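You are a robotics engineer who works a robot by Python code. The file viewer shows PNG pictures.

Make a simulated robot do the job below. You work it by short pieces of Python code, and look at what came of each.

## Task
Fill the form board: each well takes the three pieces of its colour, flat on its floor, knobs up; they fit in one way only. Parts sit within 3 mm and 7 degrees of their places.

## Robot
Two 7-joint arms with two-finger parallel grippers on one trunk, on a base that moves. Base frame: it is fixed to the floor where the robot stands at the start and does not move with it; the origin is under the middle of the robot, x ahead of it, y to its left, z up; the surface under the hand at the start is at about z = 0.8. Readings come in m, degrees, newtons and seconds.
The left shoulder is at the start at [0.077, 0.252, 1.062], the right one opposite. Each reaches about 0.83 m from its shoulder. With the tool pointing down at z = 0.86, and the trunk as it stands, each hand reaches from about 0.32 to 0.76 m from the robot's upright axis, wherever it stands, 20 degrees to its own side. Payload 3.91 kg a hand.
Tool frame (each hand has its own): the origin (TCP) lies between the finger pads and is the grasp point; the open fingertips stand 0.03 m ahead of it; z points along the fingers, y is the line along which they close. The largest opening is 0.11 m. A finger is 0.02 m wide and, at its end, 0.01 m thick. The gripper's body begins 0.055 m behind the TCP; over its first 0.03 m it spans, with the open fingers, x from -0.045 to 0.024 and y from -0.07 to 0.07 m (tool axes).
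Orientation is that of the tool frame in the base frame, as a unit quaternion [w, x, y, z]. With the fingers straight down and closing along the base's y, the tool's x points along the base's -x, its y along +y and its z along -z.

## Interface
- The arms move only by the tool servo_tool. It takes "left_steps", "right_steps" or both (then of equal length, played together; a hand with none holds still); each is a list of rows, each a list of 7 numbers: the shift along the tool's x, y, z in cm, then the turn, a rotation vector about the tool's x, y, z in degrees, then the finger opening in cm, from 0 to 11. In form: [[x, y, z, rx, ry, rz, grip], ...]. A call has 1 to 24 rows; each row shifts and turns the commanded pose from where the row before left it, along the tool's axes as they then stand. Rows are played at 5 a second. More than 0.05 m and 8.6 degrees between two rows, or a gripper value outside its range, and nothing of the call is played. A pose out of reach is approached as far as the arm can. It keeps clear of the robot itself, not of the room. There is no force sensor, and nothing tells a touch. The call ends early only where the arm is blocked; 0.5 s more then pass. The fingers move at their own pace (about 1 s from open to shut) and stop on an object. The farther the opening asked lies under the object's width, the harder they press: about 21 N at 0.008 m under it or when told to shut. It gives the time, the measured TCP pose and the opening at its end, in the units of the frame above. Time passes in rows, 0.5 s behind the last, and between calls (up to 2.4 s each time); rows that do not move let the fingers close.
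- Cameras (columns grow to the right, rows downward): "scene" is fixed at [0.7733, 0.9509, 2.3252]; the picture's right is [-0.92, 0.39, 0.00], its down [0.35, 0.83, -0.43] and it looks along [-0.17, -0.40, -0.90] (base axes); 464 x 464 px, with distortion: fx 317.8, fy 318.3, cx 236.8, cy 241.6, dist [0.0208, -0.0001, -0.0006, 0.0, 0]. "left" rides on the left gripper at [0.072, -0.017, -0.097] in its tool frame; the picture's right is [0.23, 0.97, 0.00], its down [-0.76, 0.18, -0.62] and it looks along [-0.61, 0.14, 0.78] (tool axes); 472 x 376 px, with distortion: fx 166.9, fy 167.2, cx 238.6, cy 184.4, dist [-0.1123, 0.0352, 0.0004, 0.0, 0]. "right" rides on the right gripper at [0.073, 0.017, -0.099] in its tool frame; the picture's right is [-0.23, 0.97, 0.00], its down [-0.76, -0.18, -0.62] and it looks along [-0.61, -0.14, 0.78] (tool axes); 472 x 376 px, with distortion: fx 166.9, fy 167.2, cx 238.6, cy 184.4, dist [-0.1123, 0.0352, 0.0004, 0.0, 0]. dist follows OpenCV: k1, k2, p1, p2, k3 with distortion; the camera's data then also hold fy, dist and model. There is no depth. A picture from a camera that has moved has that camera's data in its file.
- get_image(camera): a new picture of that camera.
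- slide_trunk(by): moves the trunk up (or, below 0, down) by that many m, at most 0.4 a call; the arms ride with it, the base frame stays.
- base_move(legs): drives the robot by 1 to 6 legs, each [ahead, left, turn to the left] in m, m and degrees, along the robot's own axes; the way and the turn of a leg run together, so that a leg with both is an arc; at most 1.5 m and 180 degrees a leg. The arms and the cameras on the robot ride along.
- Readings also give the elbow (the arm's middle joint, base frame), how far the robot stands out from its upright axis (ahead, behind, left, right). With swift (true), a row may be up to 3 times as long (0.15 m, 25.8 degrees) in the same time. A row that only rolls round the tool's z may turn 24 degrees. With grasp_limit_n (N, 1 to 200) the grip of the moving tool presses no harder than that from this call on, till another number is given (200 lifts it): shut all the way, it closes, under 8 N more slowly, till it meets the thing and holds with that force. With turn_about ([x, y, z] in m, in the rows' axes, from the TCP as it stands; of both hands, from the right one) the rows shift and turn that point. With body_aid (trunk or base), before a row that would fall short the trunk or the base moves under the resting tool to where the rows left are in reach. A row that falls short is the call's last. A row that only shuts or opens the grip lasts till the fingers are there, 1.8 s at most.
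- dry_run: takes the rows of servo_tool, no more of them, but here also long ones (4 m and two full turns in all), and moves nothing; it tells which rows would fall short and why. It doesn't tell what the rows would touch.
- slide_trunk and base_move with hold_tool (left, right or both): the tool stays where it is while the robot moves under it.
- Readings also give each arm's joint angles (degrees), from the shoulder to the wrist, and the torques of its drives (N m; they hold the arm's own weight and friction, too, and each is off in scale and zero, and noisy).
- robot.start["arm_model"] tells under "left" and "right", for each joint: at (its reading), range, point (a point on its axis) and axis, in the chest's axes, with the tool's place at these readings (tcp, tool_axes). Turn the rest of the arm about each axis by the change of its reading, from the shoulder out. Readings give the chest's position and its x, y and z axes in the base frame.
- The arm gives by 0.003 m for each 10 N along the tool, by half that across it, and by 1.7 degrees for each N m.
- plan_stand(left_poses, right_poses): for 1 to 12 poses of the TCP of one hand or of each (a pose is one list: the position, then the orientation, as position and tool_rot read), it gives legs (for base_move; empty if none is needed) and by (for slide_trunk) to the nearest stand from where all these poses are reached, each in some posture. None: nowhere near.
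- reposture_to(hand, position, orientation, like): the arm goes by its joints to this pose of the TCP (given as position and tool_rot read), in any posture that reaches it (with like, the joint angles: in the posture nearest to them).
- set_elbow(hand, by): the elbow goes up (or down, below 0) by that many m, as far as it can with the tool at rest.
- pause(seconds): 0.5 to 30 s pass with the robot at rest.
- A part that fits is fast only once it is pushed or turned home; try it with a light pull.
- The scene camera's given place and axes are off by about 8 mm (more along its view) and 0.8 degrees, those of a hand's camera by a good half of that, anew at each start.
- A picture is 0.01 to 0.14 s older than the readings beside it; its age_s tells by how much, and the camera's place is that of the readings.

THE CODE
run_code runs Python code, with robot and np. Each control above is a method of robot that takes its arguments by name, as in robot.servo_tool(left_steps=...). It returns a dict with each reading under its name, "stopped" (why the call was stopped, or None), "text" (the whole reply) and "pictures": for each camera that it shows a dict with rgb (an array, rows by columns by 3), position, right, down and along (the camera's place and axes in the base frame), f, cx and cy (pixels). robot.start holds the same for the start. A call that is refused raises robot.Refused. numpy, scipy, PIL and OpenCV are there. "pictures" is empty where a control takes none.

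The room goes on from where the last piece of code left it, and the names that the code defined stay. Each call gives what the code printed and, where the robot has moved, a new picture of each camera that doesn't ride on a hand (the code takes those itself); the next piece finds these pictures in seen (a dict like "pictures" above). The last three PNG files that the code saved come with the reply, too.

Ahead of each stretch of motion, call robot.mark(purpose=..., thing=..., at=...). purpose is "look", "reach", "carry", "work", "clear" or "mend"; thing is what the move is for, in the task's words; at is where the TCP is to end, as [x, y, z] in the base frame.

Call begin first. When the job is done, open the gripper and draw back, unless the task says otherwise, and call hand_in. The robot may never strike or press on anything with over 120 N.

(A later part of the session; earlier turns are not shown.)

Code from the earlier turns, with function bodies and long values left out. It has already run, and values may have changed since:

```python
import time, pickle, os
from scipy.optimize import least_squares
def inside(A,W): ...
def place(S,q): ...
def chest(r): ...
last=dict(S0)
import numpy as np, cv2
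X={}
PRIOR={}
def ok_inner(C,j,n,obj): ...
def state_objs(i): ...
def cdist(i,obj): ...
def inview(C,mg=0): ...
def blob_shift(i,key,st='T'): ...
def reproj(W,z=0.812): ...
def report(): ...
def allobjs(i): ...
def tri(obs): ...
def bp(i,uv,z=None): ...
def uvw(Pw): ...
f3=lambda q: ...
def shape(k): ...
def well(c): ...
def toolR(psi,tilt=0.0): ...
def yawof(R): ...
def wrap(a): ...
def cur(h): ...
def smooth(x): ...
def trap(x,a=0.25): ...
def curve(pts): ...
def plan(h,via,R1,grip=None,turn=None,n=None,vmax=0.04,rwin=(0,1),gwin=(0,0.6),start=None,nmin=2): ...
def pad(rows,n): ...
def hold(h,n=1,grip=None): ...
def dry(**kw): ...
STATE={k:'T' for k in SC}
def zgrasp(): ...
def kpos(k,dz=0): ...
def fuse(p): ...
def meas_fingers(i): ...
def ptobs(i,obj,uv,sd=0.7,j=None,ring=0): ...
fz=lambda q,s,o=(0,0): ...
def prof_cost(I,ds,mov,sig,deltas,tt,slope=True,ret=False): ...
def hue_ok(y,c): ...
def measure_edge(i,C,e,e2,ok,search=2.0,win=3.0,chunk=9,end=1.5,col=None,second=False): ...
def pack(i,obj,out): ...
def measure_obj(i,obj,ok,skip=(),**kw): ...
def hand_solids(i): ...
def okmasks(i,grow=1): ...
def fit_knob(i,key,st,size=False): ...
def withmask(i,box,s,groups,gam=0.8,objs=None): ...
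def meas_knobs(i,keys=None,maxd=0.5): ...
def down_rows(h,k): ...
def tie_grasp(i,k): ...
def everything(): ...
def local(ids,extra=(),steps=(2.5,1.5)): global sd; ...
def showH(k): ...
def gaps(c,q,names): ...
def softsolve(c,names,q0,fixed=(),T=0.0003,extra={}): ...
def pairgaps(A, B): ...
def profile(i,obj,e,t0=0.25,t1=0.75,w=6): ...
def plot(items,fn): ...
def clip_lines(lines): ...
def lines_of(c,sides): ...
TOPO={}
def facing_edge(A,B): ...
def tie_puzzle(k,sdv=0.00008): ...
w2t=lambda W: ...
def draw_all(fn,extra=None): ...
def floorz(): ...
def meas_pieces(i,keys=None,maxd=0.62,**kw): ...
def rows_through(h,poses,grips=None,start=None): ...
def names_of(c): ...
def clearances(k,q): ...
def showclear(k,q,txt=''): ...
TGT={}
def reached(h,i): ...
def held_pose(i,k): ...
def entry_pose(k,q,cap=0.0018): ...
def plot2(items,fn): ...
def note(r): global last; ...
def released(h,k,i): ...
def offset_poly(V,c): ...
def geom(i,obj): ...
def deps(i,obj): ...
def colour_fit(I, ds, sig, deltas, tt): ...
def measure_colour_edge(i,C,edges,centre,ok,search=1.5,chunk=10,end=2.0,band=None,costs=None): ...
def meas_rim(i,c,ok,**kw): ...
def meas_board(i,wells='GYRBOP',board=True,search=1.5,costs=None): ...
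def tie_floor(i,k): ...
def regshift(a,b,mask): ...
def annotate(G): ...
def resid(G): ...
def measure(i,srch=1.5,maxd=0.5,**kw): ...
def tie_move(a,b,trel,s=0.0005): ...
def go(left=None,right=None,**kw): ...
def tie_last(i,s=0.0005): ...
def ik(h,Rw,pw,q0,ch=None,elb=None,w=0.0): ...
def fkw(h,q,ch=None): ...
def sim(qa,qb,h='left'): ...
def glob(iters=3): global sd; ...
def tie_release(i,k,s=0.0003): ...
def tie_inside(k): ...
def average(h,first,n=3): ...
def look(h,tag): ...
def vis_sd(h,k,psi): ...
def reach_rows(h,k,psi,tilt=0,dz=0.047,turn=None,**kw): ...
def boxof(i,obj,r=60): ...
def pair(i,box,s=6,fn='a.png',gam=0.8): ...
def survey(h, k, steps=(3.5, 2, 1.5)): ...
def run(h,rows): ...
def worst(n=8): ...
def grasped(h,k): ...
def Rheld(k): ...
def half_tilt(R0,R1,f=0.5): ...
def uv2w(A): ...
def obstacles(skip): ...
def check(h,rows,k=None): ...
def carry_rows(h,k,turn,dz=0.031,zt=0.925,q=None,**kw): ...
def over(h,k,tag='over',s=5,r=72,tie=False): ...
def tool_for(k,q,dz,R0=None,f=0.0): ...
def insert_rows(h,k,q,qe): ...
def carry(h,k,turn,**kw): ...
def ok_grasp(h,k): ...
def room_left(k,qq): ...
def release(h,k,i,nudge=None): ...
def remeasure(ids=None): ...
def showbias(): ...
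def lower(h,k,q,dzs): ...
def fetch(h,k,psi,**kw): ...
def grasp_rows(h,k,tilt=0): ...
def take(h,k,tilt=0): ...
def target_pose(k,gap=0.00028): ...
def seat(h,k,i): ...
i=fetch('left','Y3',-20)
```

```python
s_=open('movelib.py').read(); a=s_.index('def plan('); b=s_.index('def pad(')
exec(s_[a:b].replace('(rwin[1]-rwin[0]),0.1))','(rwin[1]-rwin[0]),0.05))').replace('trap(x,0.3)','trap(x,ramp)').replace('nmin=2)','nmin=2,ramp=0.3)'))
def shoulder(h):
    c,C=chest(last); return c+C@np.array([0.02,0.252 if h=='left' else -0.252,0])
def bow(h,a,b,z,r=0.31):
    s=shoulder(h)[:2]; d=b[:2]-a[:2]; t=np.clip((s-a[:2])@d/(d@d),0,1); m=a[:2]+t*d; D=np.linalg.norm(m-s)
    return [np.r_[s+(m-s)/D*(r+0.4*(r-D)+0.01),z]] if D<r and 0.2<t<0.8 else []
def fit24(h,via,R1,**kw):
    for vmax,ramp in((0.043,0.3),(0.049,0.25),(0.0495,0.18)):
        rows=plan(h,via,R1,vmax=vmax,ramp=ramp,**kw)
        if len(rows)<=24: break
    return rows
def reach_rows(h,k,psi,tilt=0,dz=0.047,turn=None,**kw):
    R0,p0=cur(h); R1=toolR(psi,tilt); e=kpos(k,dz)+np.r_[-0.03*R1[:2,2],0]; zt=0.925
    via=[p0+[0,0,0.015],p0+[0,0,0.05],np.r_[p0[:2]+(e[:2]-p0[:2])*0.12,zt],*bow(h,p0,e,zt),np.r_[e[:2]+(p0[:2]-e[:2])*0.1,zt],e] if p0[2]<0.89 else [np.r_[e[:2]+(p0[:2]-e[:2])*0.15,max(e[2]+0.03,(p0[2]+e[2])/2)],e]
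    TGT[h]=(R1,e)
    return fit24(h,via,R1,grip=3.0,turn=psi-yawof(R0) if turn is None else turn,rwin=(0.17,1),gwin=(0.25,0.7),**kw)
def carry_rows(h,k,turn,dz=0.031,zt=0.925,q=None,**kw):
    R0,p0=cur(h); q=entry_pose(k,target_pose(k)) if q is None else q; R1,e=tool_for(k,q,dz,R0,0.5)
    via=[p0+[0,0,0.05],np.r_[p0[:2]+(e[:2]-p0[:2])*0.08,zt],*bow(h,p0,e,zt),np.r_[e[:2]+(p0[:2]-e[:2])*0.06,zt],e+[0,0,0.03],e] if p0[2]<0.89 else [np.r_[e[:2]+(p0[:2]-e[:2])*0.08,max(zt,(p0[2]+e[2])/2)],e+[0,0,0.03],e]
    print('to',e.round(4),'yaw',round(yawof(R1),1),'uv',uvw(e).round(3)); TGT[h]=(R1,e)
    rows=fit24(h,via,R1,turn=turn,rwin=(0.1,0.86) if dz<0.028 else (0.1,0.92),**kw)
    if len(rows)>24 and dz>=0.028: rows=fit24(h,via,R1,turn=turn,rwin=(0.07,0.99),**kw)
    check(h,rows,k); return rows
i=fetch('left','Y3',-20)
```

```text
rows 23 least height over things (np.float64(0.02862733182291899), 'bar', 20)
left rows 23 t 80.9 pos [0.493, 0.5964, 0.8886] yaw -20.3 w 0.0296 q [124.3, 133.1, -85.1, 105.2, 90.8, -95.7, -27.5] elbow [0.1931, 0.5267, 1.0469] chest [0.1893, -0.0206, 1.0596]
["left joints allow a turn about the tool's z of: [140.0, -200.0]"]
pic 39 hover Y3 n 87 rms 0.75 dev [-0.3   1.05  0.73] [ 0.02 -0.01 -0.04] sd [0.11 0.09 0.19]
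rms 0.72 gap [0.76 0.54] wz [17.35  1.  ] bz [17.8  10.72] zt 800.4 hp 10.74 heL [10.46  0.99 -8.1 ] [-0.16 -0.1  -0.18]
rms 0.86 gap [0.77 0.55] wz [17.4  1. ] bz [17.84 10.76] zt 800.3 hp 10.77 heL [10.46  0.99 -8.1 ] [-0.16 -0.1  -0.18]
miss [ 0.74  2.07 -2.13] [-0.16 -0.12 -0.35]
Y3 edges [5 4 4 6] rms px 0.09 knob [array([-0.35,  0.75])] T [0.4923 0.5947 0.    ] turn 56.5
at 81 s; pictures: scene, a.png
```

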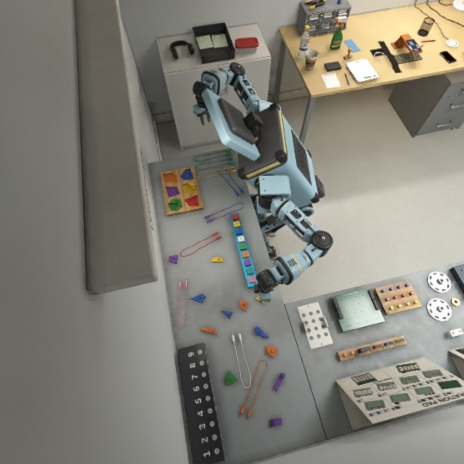

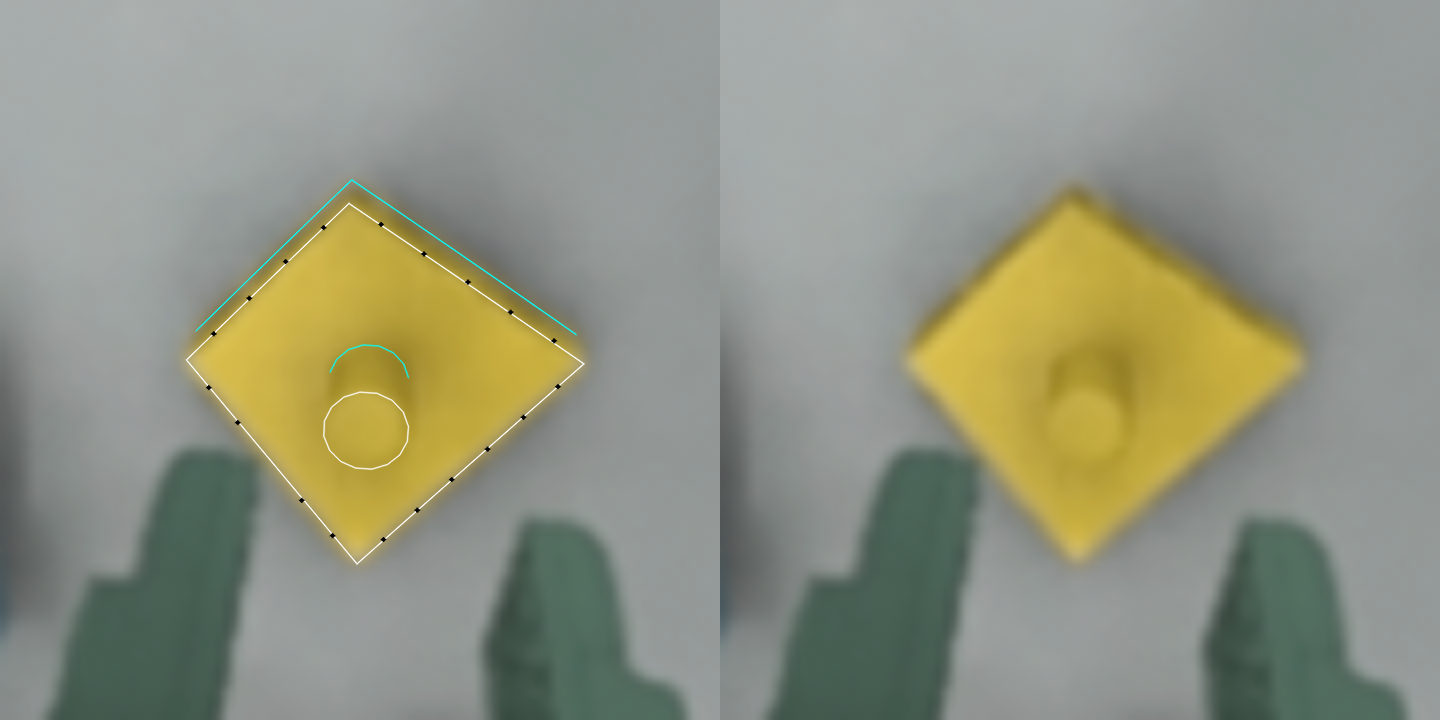

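```python
def loosen(k): PRIOR['S'+k]=(X['S'+k].copy(),np.full(len(X['S'+k]),0.004)); PRIOR['T'+k]=(X['T'+k].copy(),np.array([0.01,0.01,1e-5]))
for k in('G1','G2','R1','R2','R3','Y1','Y2','Y3'): loosen(k)
glob(); take('left','Y3')
L=carry_rows('left','Y3',56,dz=0.03); print(dry(left=L))
```

```text
rms 0.72 gap [0.76 0.54] wz [17.36  1.  ] bz [17.8  10.72] zt 800.3 hp 10.74 heL [10.46  0.99 -8.1 ] [-0.16 -0.1  -0.18]
left correction [ -0.7  -2.1 -45.1]
left rows 6 t 82.8 pos [0.4946, 0.5943, 0.8449] yaw -20.3 w 0.0108 q [124.6, 133.6, -91.3, 105.8, 89.2, -89.6, -27.4] elbow [0.1921, 0.5269, 1.0343] chest [0.1898, -0.0206, 1.0534]
["left joints allow a turn about the tool's z of: [140.0, -200.0]"]
pic 40 grasp Y3 n 83 rms 0.83 dev [-0.35  0.15 -0.73] [ 0.03  0.05 -0.03] sd [0.21 0.21 0.22]
rms 0.72 gap [0.76 0.55] wz [17.37  1.  ] bz [17.82 10.73] zt 800.3 hp 10.77 heL [10.45  1.   -8.09] [-0.16 -0.1  -0.17]
miss [1.54 0.2  0.62] [-0.05 -0.09  0.03]
HY3 [ 1.11 -0.05 43.99] [20.44  0.03 -0.08] sd [0.23 0.23 0.34] [0.27 0.15 0.16]
turned in the grip by 0.15 width 0.0108
to [ 0.6174 -0.1683  0.8851] yaw 35.9 uv [ 0.636 -0.066  0.885]
rows 24 least height over things (np.float64(0.01954753040361701), 'Y1', 23)
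every row is in reach
at 83 s; pictures: scene, g.png
```

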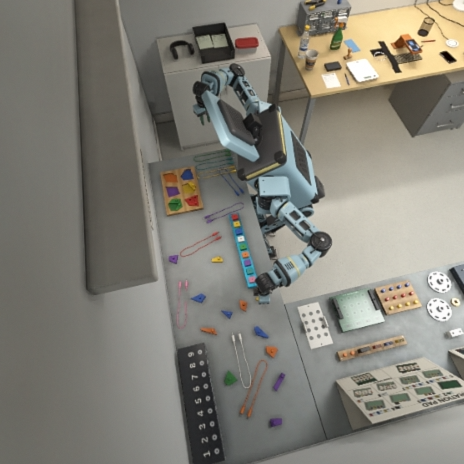

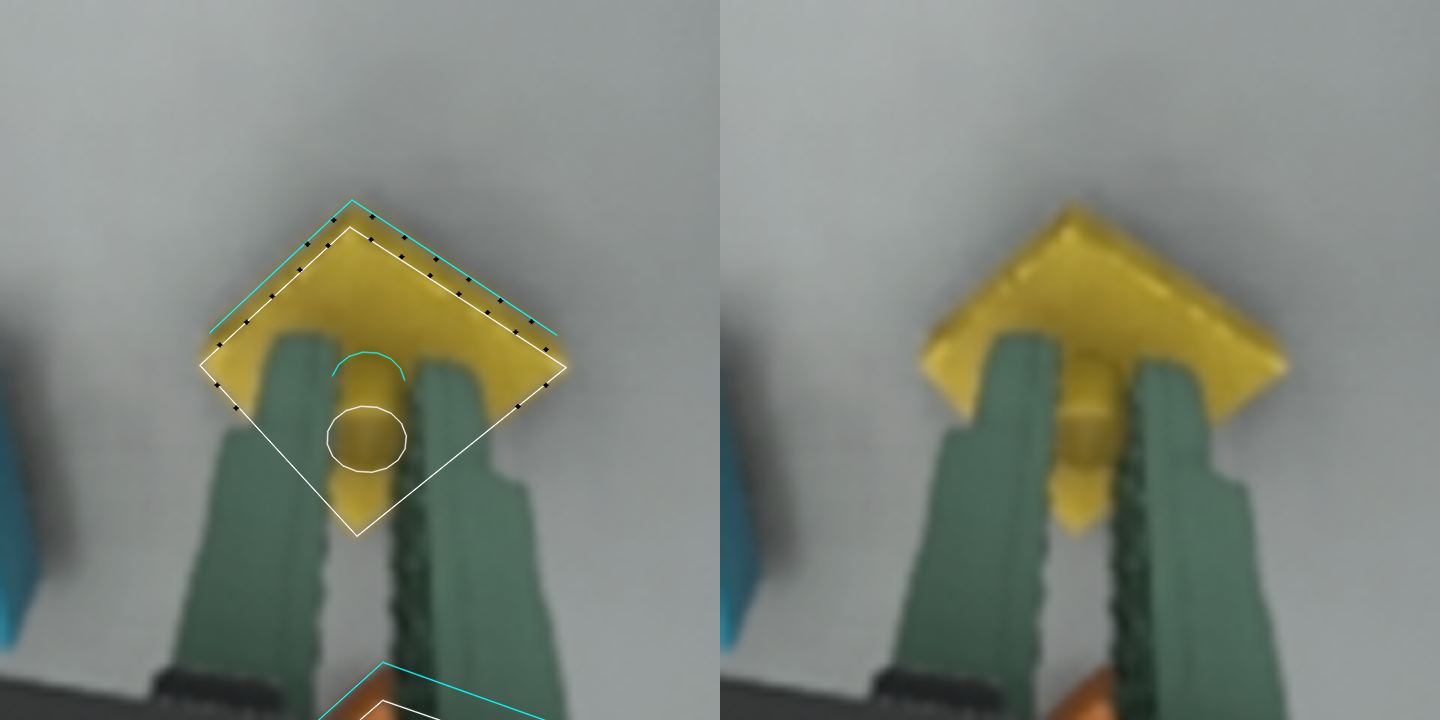

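```python
robot.mark(purpose='carry',thing='yellow piece',at=tool_for('Y3',X['NY3'],0)[1].round(3).tolist())
go(left=L); i,q,qe=over('left','Y3')
```

```text
left rows 24 t 87.9 pos [0.6176, -0.1698, 0.8861] yaw 36.0 w 0.0108 q [123.1, 13.5, -83.1, 89.0, 89.3, -96.7, 132.2] elbow [0.6205, 0.1372, 1.0418] chest [0.1903, -0.0197, 1.0501]
["left joints allow a turn about the tool's z of: [300.0, -40.0]"]
pic 41 over Y3 n 95 rms 0.90 dev [-0.35 -0.95 -0.11] [-0.04 -0.12  0.02] sd [0.06 0.06 0.07]
rms 0.72 gap [0.74 0.59] wz [17.36  1.  ] bz [17.83 10.72] zt 800.4 hp 10.76 heL [10.48  1.01 -8.1 ] [-0.15 -0.11 -0.17]
miss [ 0.62 -1.53  0.83] [-0.11 -0.08  0.13]
now Y3 walls [0.19 0.58] pieces {'Y1': 1.68}
entry Y3 walls [1.91 1.44] pieces {'Y1': 1.45}
target Y3 walls [0.28 0.28] pieces {'Y1': 1.95}
dz 30.88 off entry [ 0.67 -1.7 ] -0.01 tilt [ 0.13 -0.13] [17.06, -0.29, 8.76, -0.31, -0.18, -0.01, 0.0]
at 88 s; pictures: scene, a.png
```

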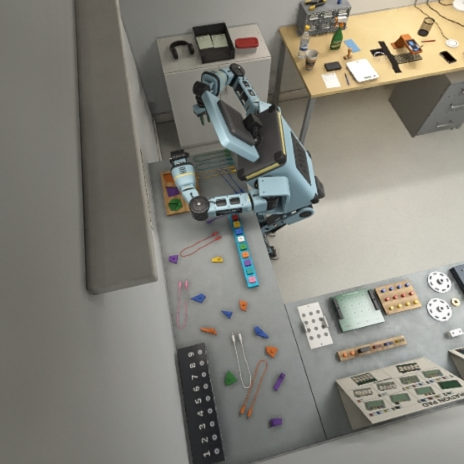

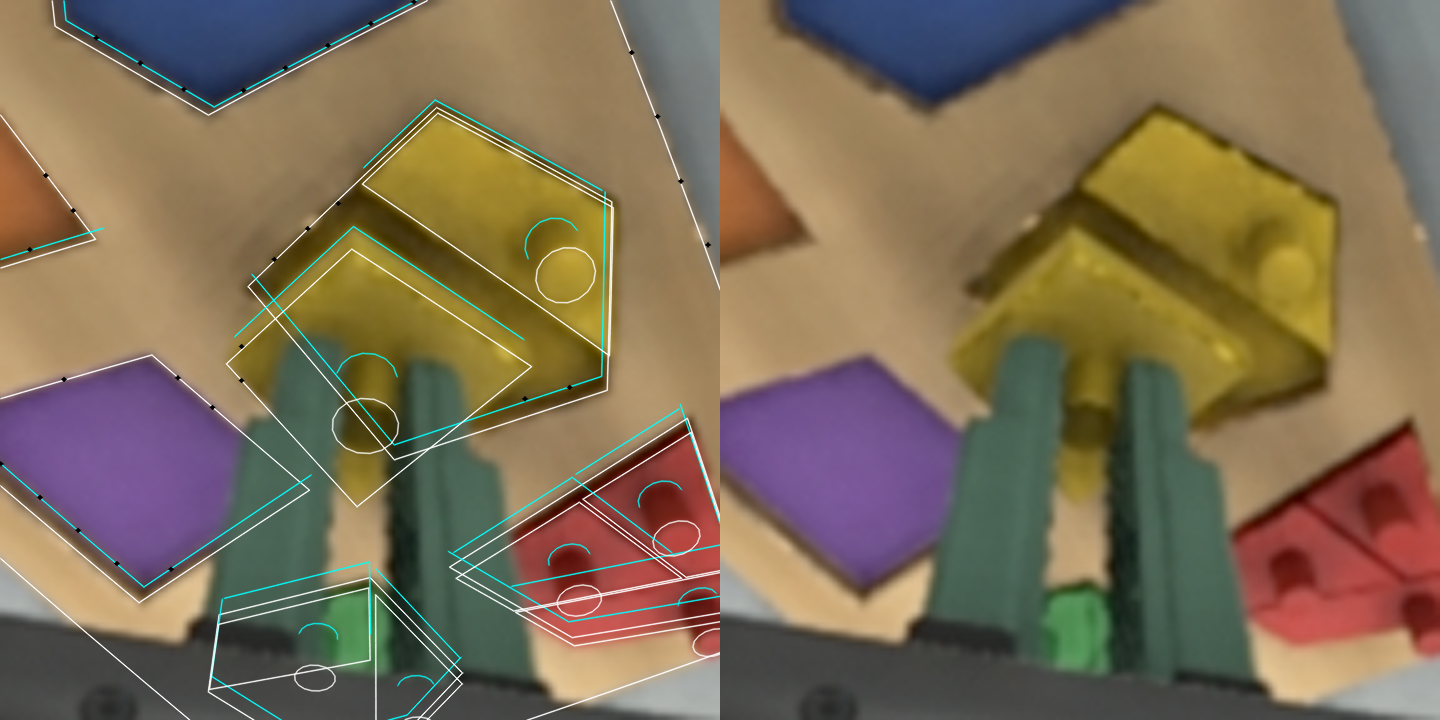

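```python
i,q,qe=seat('left','Y3',i)
```

```text
target Y3 walls [0.28 0.28] pieces {'Y1': 1.95}
entry Y3 walls [1.91 1.44] pieces {'Y1': 1.45}
from nominal [ 0.39 -0.4   0.01]
first correction [-0.63  1.66] yaw 0.01 height 30.9
left rows 7 t 89.6 pos [0.6192, -0.1677, 0.8565] yaw 36.0 w 0.0108 q [119.6, 14.0, -85.1, 89.3, 86.5, -93.9, 131.7] elbow [0.6195, 0.1384, 1.0258] chest [0.1888, -0.022, 1.0555]
["left joints allow a turn about the tool's z of: [300.0, -40.0]"]
pic 42 in Y3 n 90 rms 0.79 dev [-0.25  0.88 -0.3 ] [-0.06 -0.08 -0.01] sd [0.04 0.05 0.06]
rms 0.72 gap [0.73 0.59] wz [17.37  1.  ] bz [17.84 10.73] zt 800.4 hp 10.76 heL [10.47  1.03 -8.1 ] [-0.14 -0.11 -0.17]
miss [0.22 1.97 0.52] [-0.04  0.12 -0.22]
now Y3 walls [2.2  0.35] pieces {'Y1': 2.64}
entry Y3 walls [1.91 1.43] pieces {'Y1': 1.45}
target Y3 walls [0.28 0.28] pieces {'Y1': 1.95}
dz 0.73 off entry [1.09 0.37] -0.11 tilt [-0.05 -0.12] [16.47, 0.07, 8.51, -0.81, -0.54, -0.08, -0.02]
room left {'Y2': 0.11} at best {'Y2': 0.89}
at 90 s; pictures: scene, a.png
```

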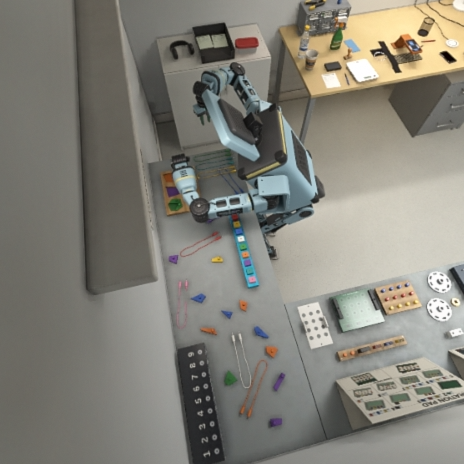

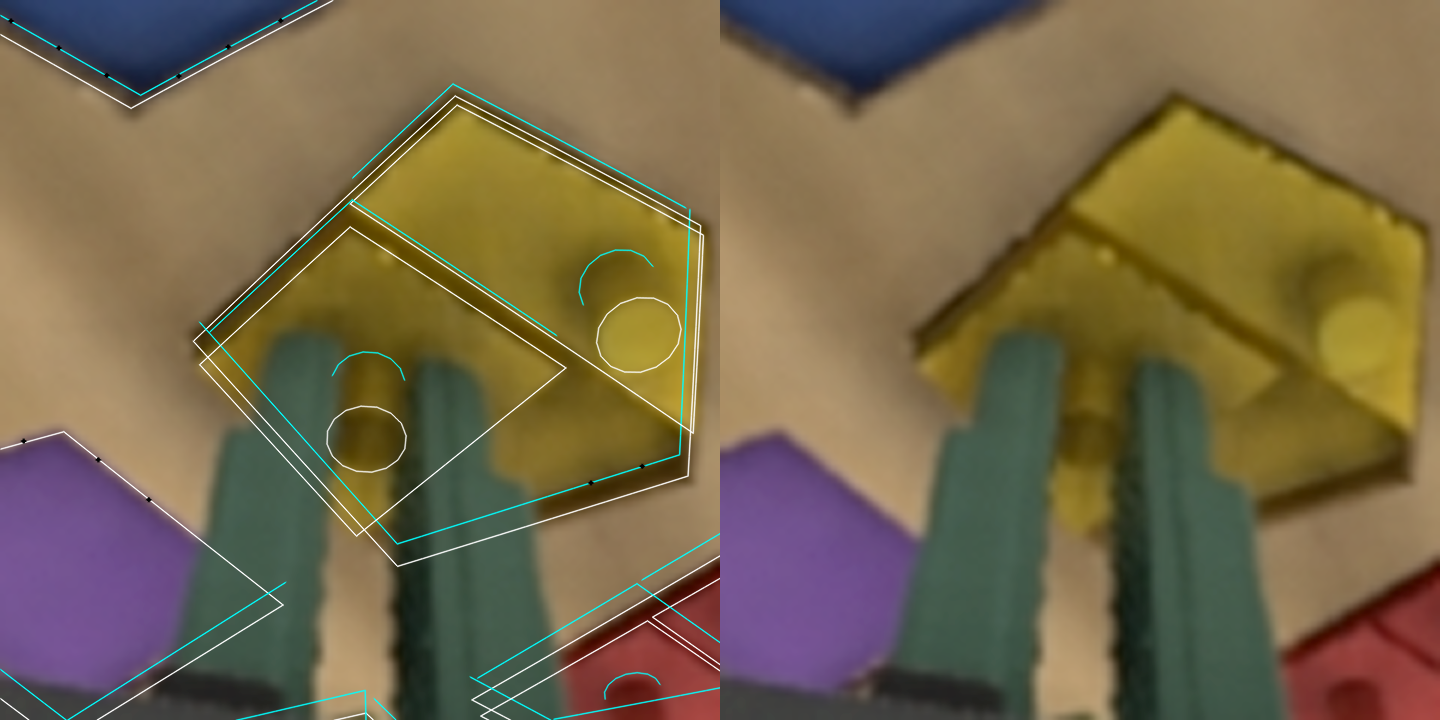

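```python
def slide(h,k,q,i,back=(0,0)):
    qq,dz=held_pose(i,k); R0,p0=cur(h); Rn,pn=tool_for(k,q+np.r_[back,0],dz,R0); up=np.array([0,0,0.0005]); print('slide',((pn-p0)*1000).round(2))
    TGT[h]=(Rn,pn); go(**{h:rows_through(h,[(Rn,(p0+pn)/2+up),(Rn,pn+up),(Rn,pn)])})
    i,q,qe=over(h,k,'in',6,60); qq,_=held_pose(i,k); print('room left',room_left(k,qq),'at best',room_left(k,q)); return i,q,qe
i,q,qe=slide('left','Y3',q,i,(-0.0003,0))
```

```text
slide [-0.41 -1.98 -0.  ]
left rows 3 t 90.2 pos [0.6185, -0.1702, 0.8566] yaw 36.5 w 0.0108 q [119.6, 13.6, -85.0, 88.8, 86.5, -94.0, 132.1] elbow [0.6177, 0.1375, 1.0231] chest [0.189, -0.0221, 1.0555]
["left joints allow a turn about the tool's z of: [300.0, -40.0]"]
pic 43 in Y3 n 93 rms 0.78 dev [-0.33  0.36 -0.65] [-0.   -0.01 -0.01] sd [0.04 0.04 0.06]
rms 0.72 gap [0.74 0.59] wz [17.35  1.  ] bz [17.84 10.73] zt 800.4 hp 10.76 heL [10.48  1.02 -8.09] [-0.14 -0.11 -0.18]
miss [ 0.1  -0.26  0.04] [0.1  0.09 0.29]
now Y3 walls [0.12 0.45] pieces {'Y1': 1.51}
entry Y3 walls [1.91 1.43] pieces {'Y1': 1.45}
target Y3 walls [0.28 0.28] pieces {'Y1': 1.94}
dz 0.76 off entry [ 0.69 -1.79] 0.39 tilt [-0.14 -0.02] [16.4, -0.29, 8.44, -0.66, -0.69, 0.35, 0.01]
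room left {'Y2': 0.9} at best {'Y2': 0.9}
at 90 s; pictures: scene, a.png
```

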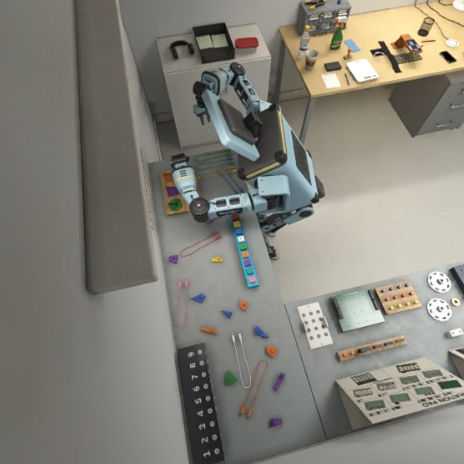

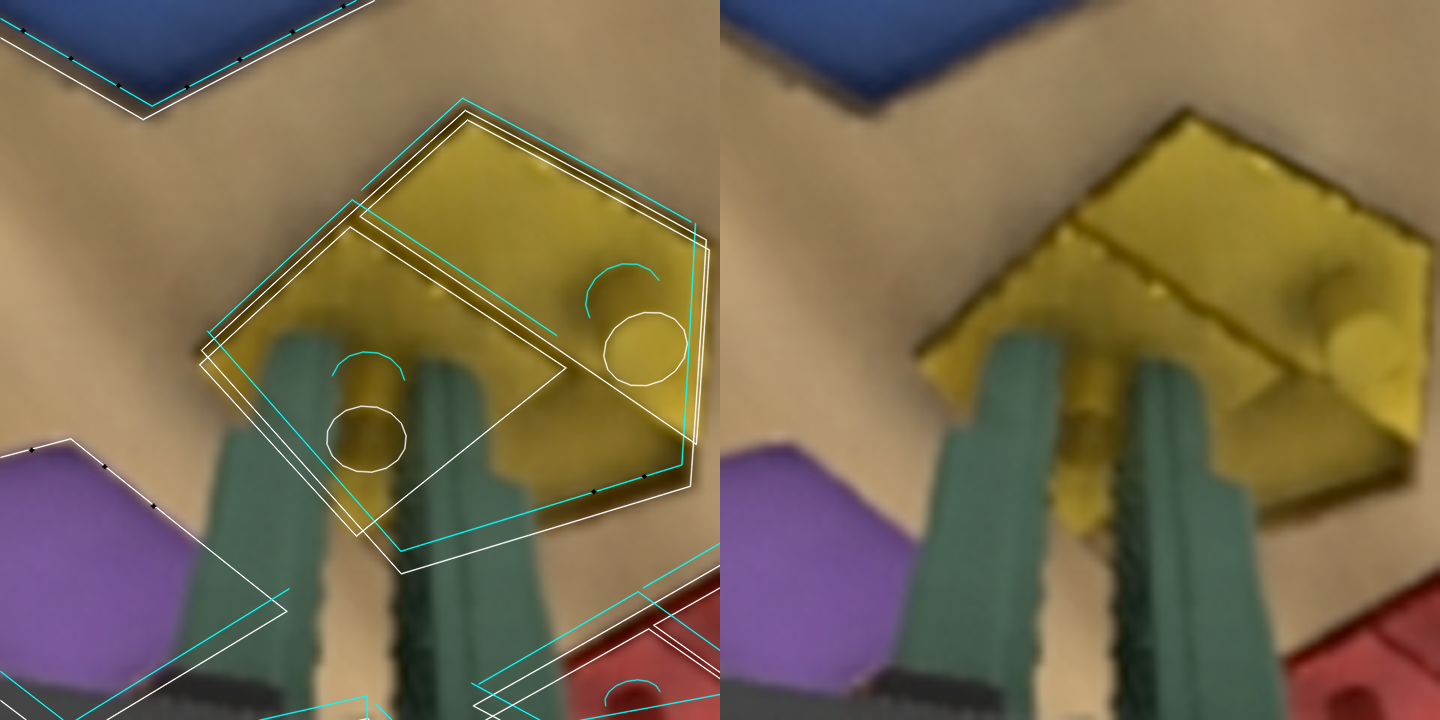

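```python
release('left','Y3',i); i=fetch('left','Y2',35)
```

```text
left rows 1 t 90.9 pos [0.6195, -0.1711, 0.8551] yaw 36.5 w 0.0199 q [119.5, 13.5, -85.1, 88.6, 86.4, -93.9, 132.0] elbow [0.6177, 0.1375, 1.0231] chest [0.1892, -0.0221, 1.0554]
["left joints allow a turn about the tool's z of: [300.0, -40.0]"]
pic 44 open Y3 n 92 rms 0.87 dev [ 0.11  0.31 -0.12] [-0.02 -0.04  0.03] sd [0.04 0.04 0.06]
hand moved on release [ 1.21 -0.52 -1.08]
left at Y3 walls [0.12 0.45] pieces {'Y1': 1.51}
rows 19 least height over things (np.float64(0.028932256596372108), 'Y3 knob', 3)
left rows 19 t 94.9 pos [0.6105, 0.3191, 0.8908] yaw 34.9 w 0.029 q [112.8, 100.1, -73.6, 127.6, 95.2, -93.5, 83.5] elbow [0.3848, 0.5294, 1.0577] chest [0.1887, -0.021, 1.056]
["left joints allow a turn about the tool's z of: [250.0, -80.0]"]
pic 45 hover Y2 n 24 rms 0.68 dev [-0.12 -0.25  0.99] [-0.01 -0.01 -0.01] sd [0.12 0.12 0.21]
rms 0.72 gap [0.78 0.54] wz [17.34  1.  ] bz [17.84 10.72] zt 800.3 hp 10.76 heL [10.49  1.03 -8.1 ] [-0.14 -0.11 -0.18]
rms 0.86 gap [0.78 0.54] wz [17.37  1.  ] bz [17.87 10.75] zt 800.3 hp 10.80 heL [10.49  1.02 -8.1 ] [-0.14 -0.11 -0.17]
miss [-0.09 -1.28  0.71] [-0.25 -0.14 -0.14]
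Y2 edges [1 3 5 0 4] rms px 0.14 knob [array([0.02, 0.18])] T [0.6102 0.3202 0.    ] turn 6.5
at 95 s; pictures: scene, o.png, a.png
```

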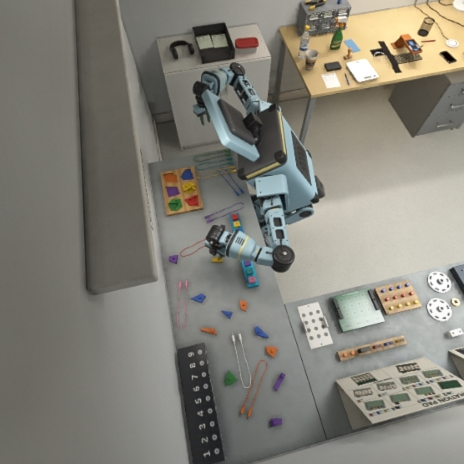

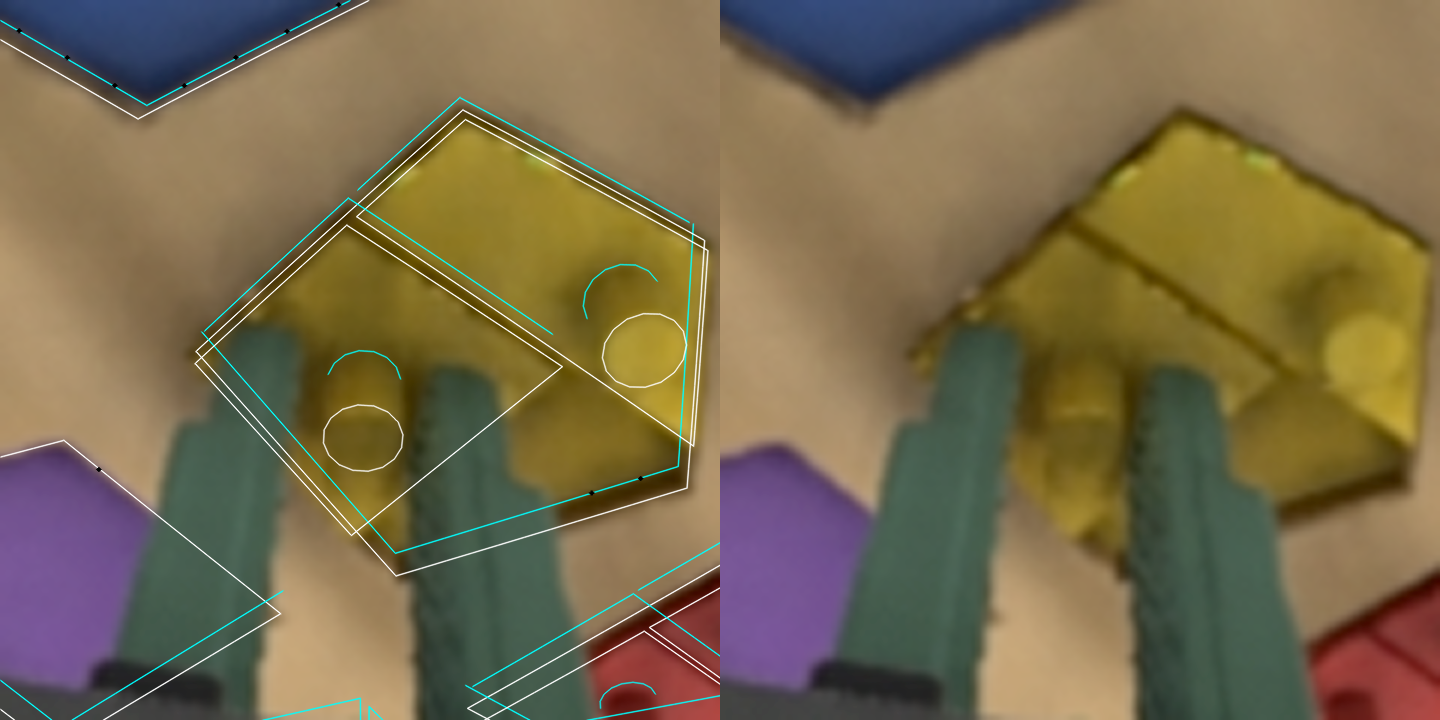

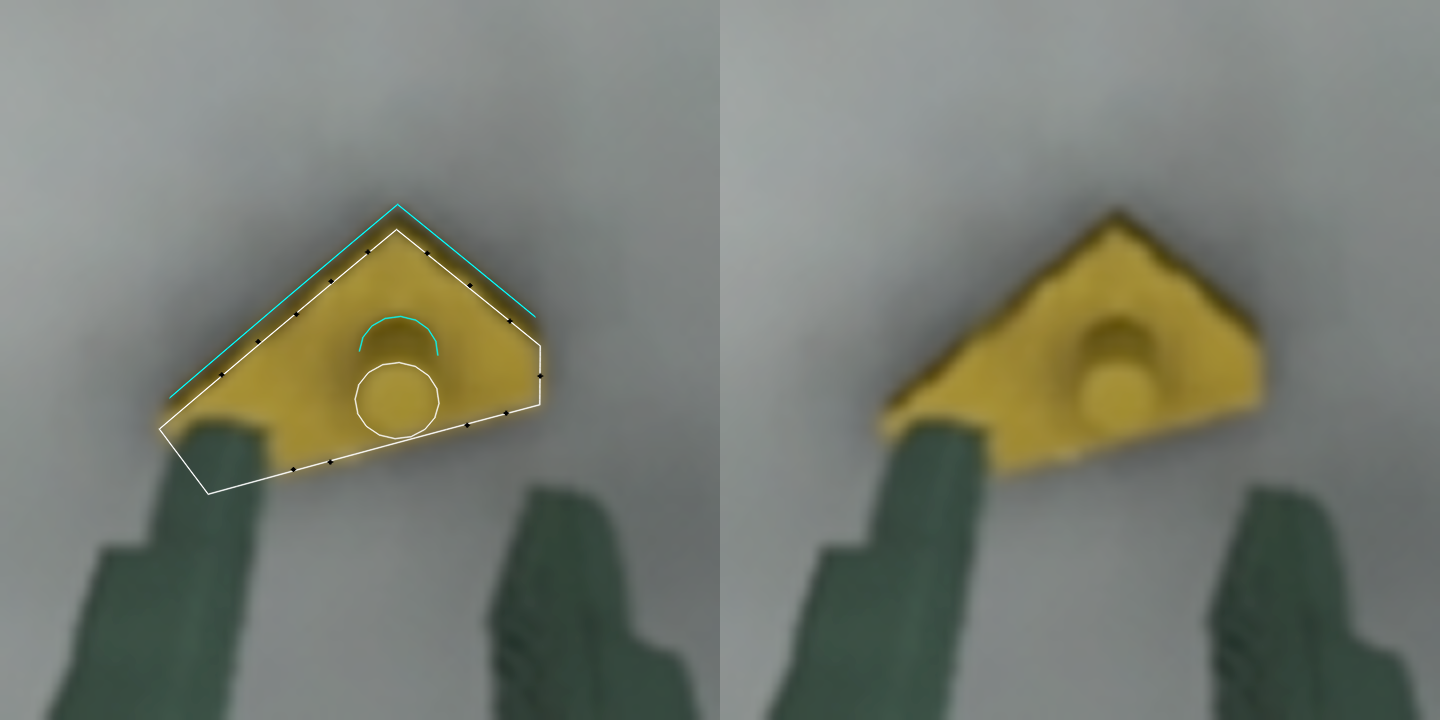

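```python
import inspect
take('left','Y2')
i,q,qe=carry('left','Y2',6.5,dz=0.0145)
```

```text
left correction [  0.1   1.3 -48. ]
left rows 6 t 96.8 pos [0.6091, 0.3207, 0.8434] yaw 34.9 w 0.0105 q [108.7, 100.7, -78.7, 128.2, 89.9, -85.8, 83.4] elbow [0.3846, 0.5307, 1.0538] chest [0.19, -0.0226, 1.052]
["left joints allow a turn about the tool's z of: [250.0, -80.0]"]
pic 46 grasp Y2 n 28 rms 0.63 dev [ 0.6  -0.38  0.34] [-0. -0.  0.] sd [0.39 0.21 0.27]
rms 0.72 gap [0.78 0.54] wz [17.35  1.  ] bz [17.85 10.73] zt 800.3 hp 10.78 heL [10.49  1.02 -8.11] [-0.14 -0.11 -0.18]
miss [-0.04  0.48 -0.45] [ 0.16 -0.23  0.05]
HY2 [ 0.47 -0.04 43.  ] [-35.16   0.01   0.2 ] sd [0.26 0.17 0.37] [0.3  0.15 0.17]
turned in the grip by -0.25 width 0.0105
to [ 0.6019 -0.1358  0.8686] yaw 41.7 uv [ 0.616 -0.037  0.869]
rows 19 least height over things (np.float64(0.004012762224038902), 'Y1', 18)
left rows 19 t 100.9 pos [0.602, -0.1345, 0.8689] yaw 41.5 w 0.0104 q [119.9, 19.4, -82.8, 99.1, 87.8, -96.3, 141.5] elbow [0.627, 0.1724, 1.0259] chest [0.1893, -0.0206, 1.053]
["left joints allow a turn about the tool's z of: [310.0, -30.0]"]
pic 47 over Y2 n 98 rms 0.79 dev [ 0.21 -0.75 -0.53] [-0.06 -0.08  0.04] sd [0.04 0.04 0.08]
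rms 0.72 gap [0.79 0.53] wz [17.34  1.  ] bz [17.84 10.72] zt 800.4 hp 10.78 heL [10.5   1.03 -8.12] [-0.14 -0.11 -0.18]
miss [-0.43  0.55  0.46] [-0.31  0.24 -0.21]
now Y2 walls [0.32 1.56 1.25] pieces {'Y1': 0.66, 'Y3': 1.23}
entry Y2 walls [0.93 0.92 1.34] pieces {'Y1': 1.11, 'Y3': 1.04}
target Y2 walls [0.94 0.91 1.33] pieces {'Y1': 1.14, 'Y3': 1.05}
dz 14.99 off entry [-0.59  0.28] -0.21 tilt [-0.13 -0.23] [16.45, 0.25, 8.93, 0.23, -0.12, -0.06, 0.01]
at 101 s; pictures: scene, g.png, a.png
```

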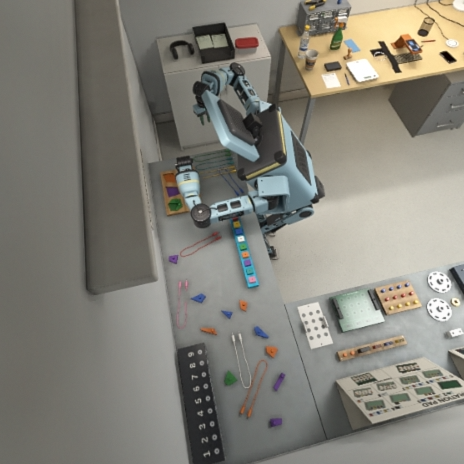

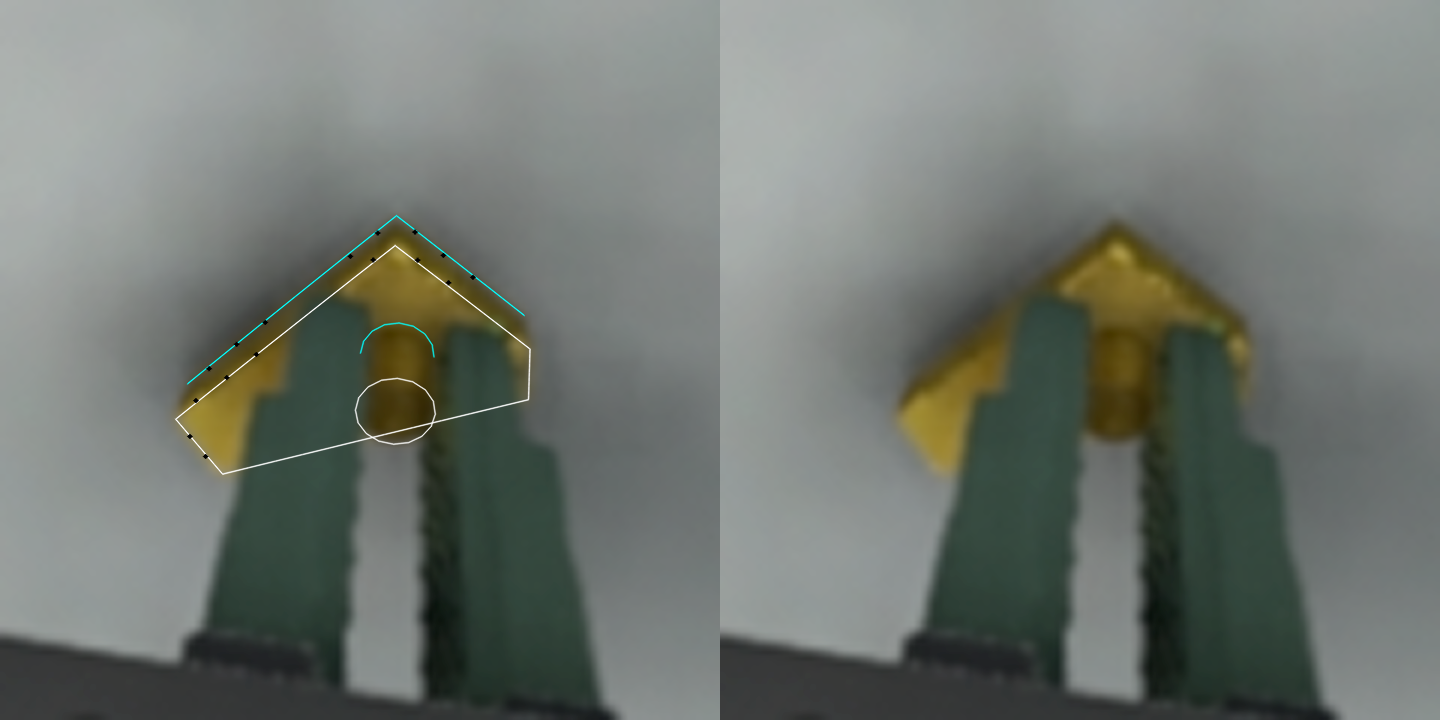

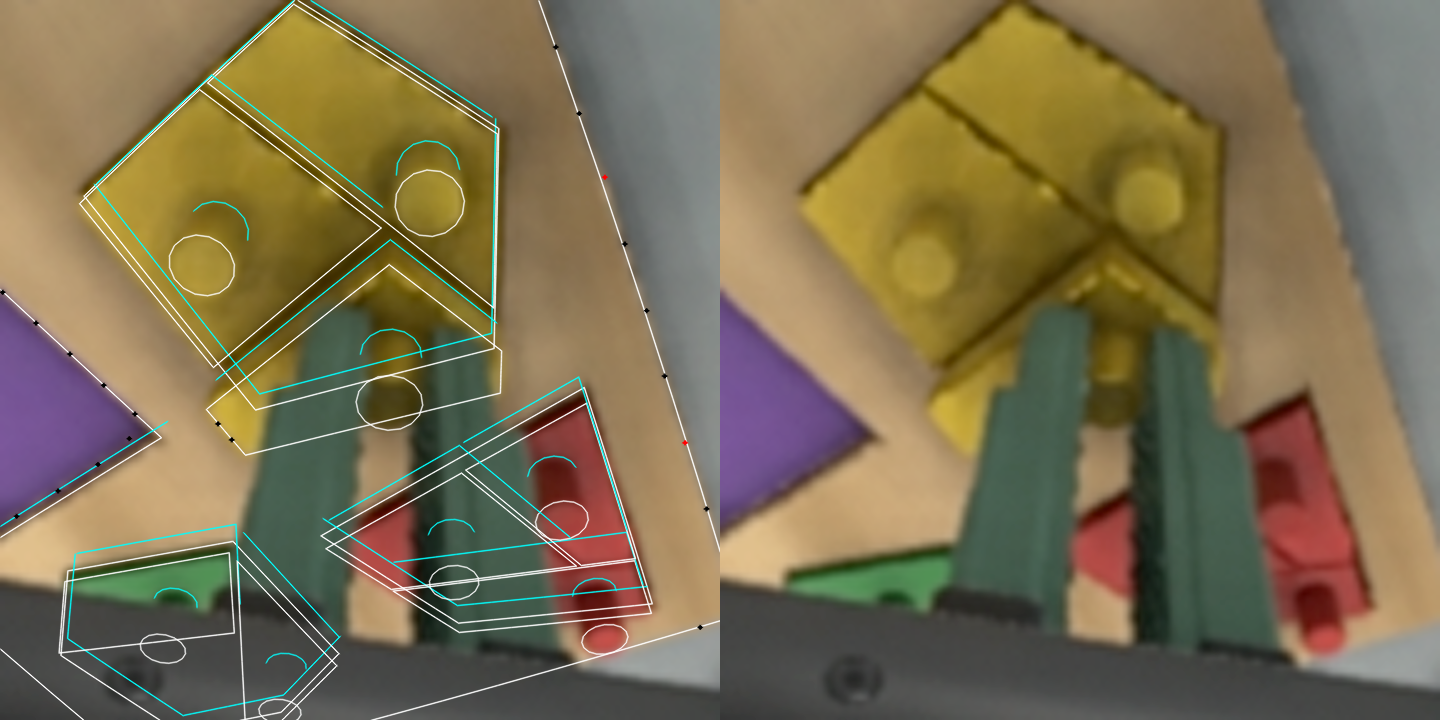

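```python
lower('left','Y2',q,[13.5,12.8,10.3,8.0])
i,q,qe=over('left','Y2','low',6,60)
```

```text
correction [ 0.61 -0.26] yaw 0.20
left rows 4 t 102.0 pos [0.6026, -0.1359, 0.8624] yaw 41.9 w 0.0104 q [119.3, 19.4, -83.1, 98.9, 87.0, -95.8, 141.8] elbow [0.6284, 0.1728, 1.021] chest [0.1894, -0.0206, 1.053]
["left joints allow a turn about the tool's z of: [310.0, -30.0]"]
pic 48 low Y2 n 91 rms 0.75 dev [ 0.04 -0.3  -0.83] [-0.03 -0.01  0.  ] sd [0.04 0.04 0.08]
rms 0.72 gap [0.79 0.53] wz [17.32  1.  ] bz [17.83 10.7 ] zt 800.4 hp 10.78 heL [10.5   1.03 -8.12] [-0.14 -0.11 -0.18]
miss [ 0.47 -0.16  0.28] [-0.02 -0.08  0.29]
now Y2 walls [1.46 0.3  1.15] pieces {'Y1': 1.54, 'Y3': 0.92}
entry Y2 walls [0.93 0.92 1.34] pieces {'Y1': 1.11, 'Y3': 1.04}
target Y2 walls [0.94 0.91 1.32] pieces {'Y1': 1.14, 'Y3': 1.05}
dz 8.31 off entry [ 0.57 -0.19] 0.28 tilt [-0.05 -0.24] [15.97, 0.1, 8.76, 0.22, -0.17, 0.02, 0.02]
at 102 s; pictures: scene, a.png
```

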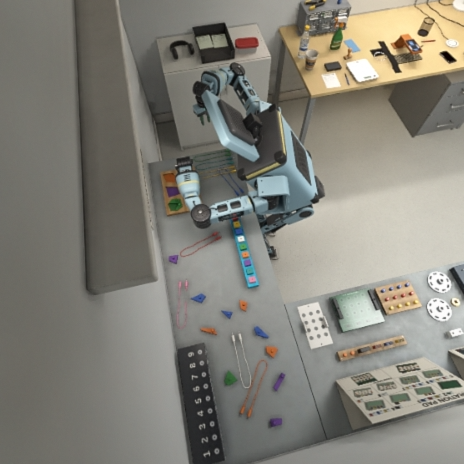

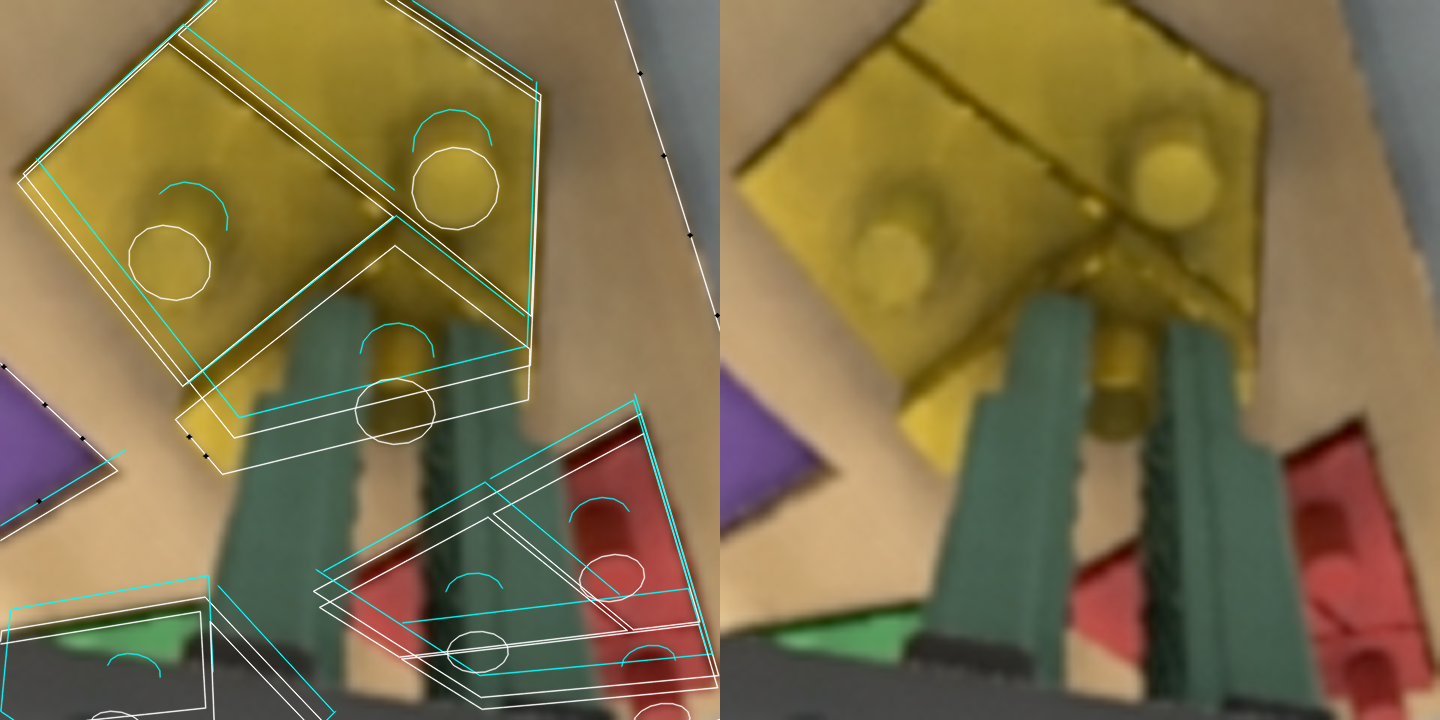

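```python
qq,dz=held_pose(i,'Y2')
lower('left','Y2',qq+0.6*np.r_[(q-qq)[:2],0],[5.5,2.5,0.3])
i,q,qe=over('left','Y2','in',6,60)
```

```text
correction [-0.33  0.12] yaw -0.00
left rows 3 t 102.9 pos [0.6014, -0.1356, 0.8544] yaw 41.9 w 0.0104 q [118.5, 19.5, -83.5, 99.1, 86.3, -95.3, 141.8] elbow [0.626, 0.1716, 1.0184] chest [0.1893, -0.0206, 1.053]
["left joints allow a turn about the tool's z of: [310.0, -30.0]"]
pic 49 in Y2 n 87 rms 0.75 dev [ 0.   -0.23 -0.36] [-0.04 -0.05  0.07] sd [0.04 0.04 0.08]
rms 0.72 gap [0.79 0.53] wz [17.32  1.  ] bz [17.83 10.7 ] zt 800.4 hp 10.78 heL [10.5   1.03 -8.12] [-0.14 -0.11 -0.18]
miss [-0.34  0.36  0.36] [0.02 0.08 0.01]
now Y2 walls [0.58 1.08 0.92] pieces {'Y1': 0.95, 'Y3': 1.46}
entry Y2 walls [0.93 0.92 1.34] pieces {'Y1': 1.11, 'Y3': 1.04}
target Y2 walls [0.94 0.91 1.32] pieces {'Y1': 1.14, 'Y3': 1.05}
dz 0.66 off entry [-0.17  0.29] 0.30 tilt [-0.13 -0.23] [16.49, 0.18, 8.73, 0.37, -0.19, -0.07, 0.06]
at 103 s; pictures: scene, a.png
```

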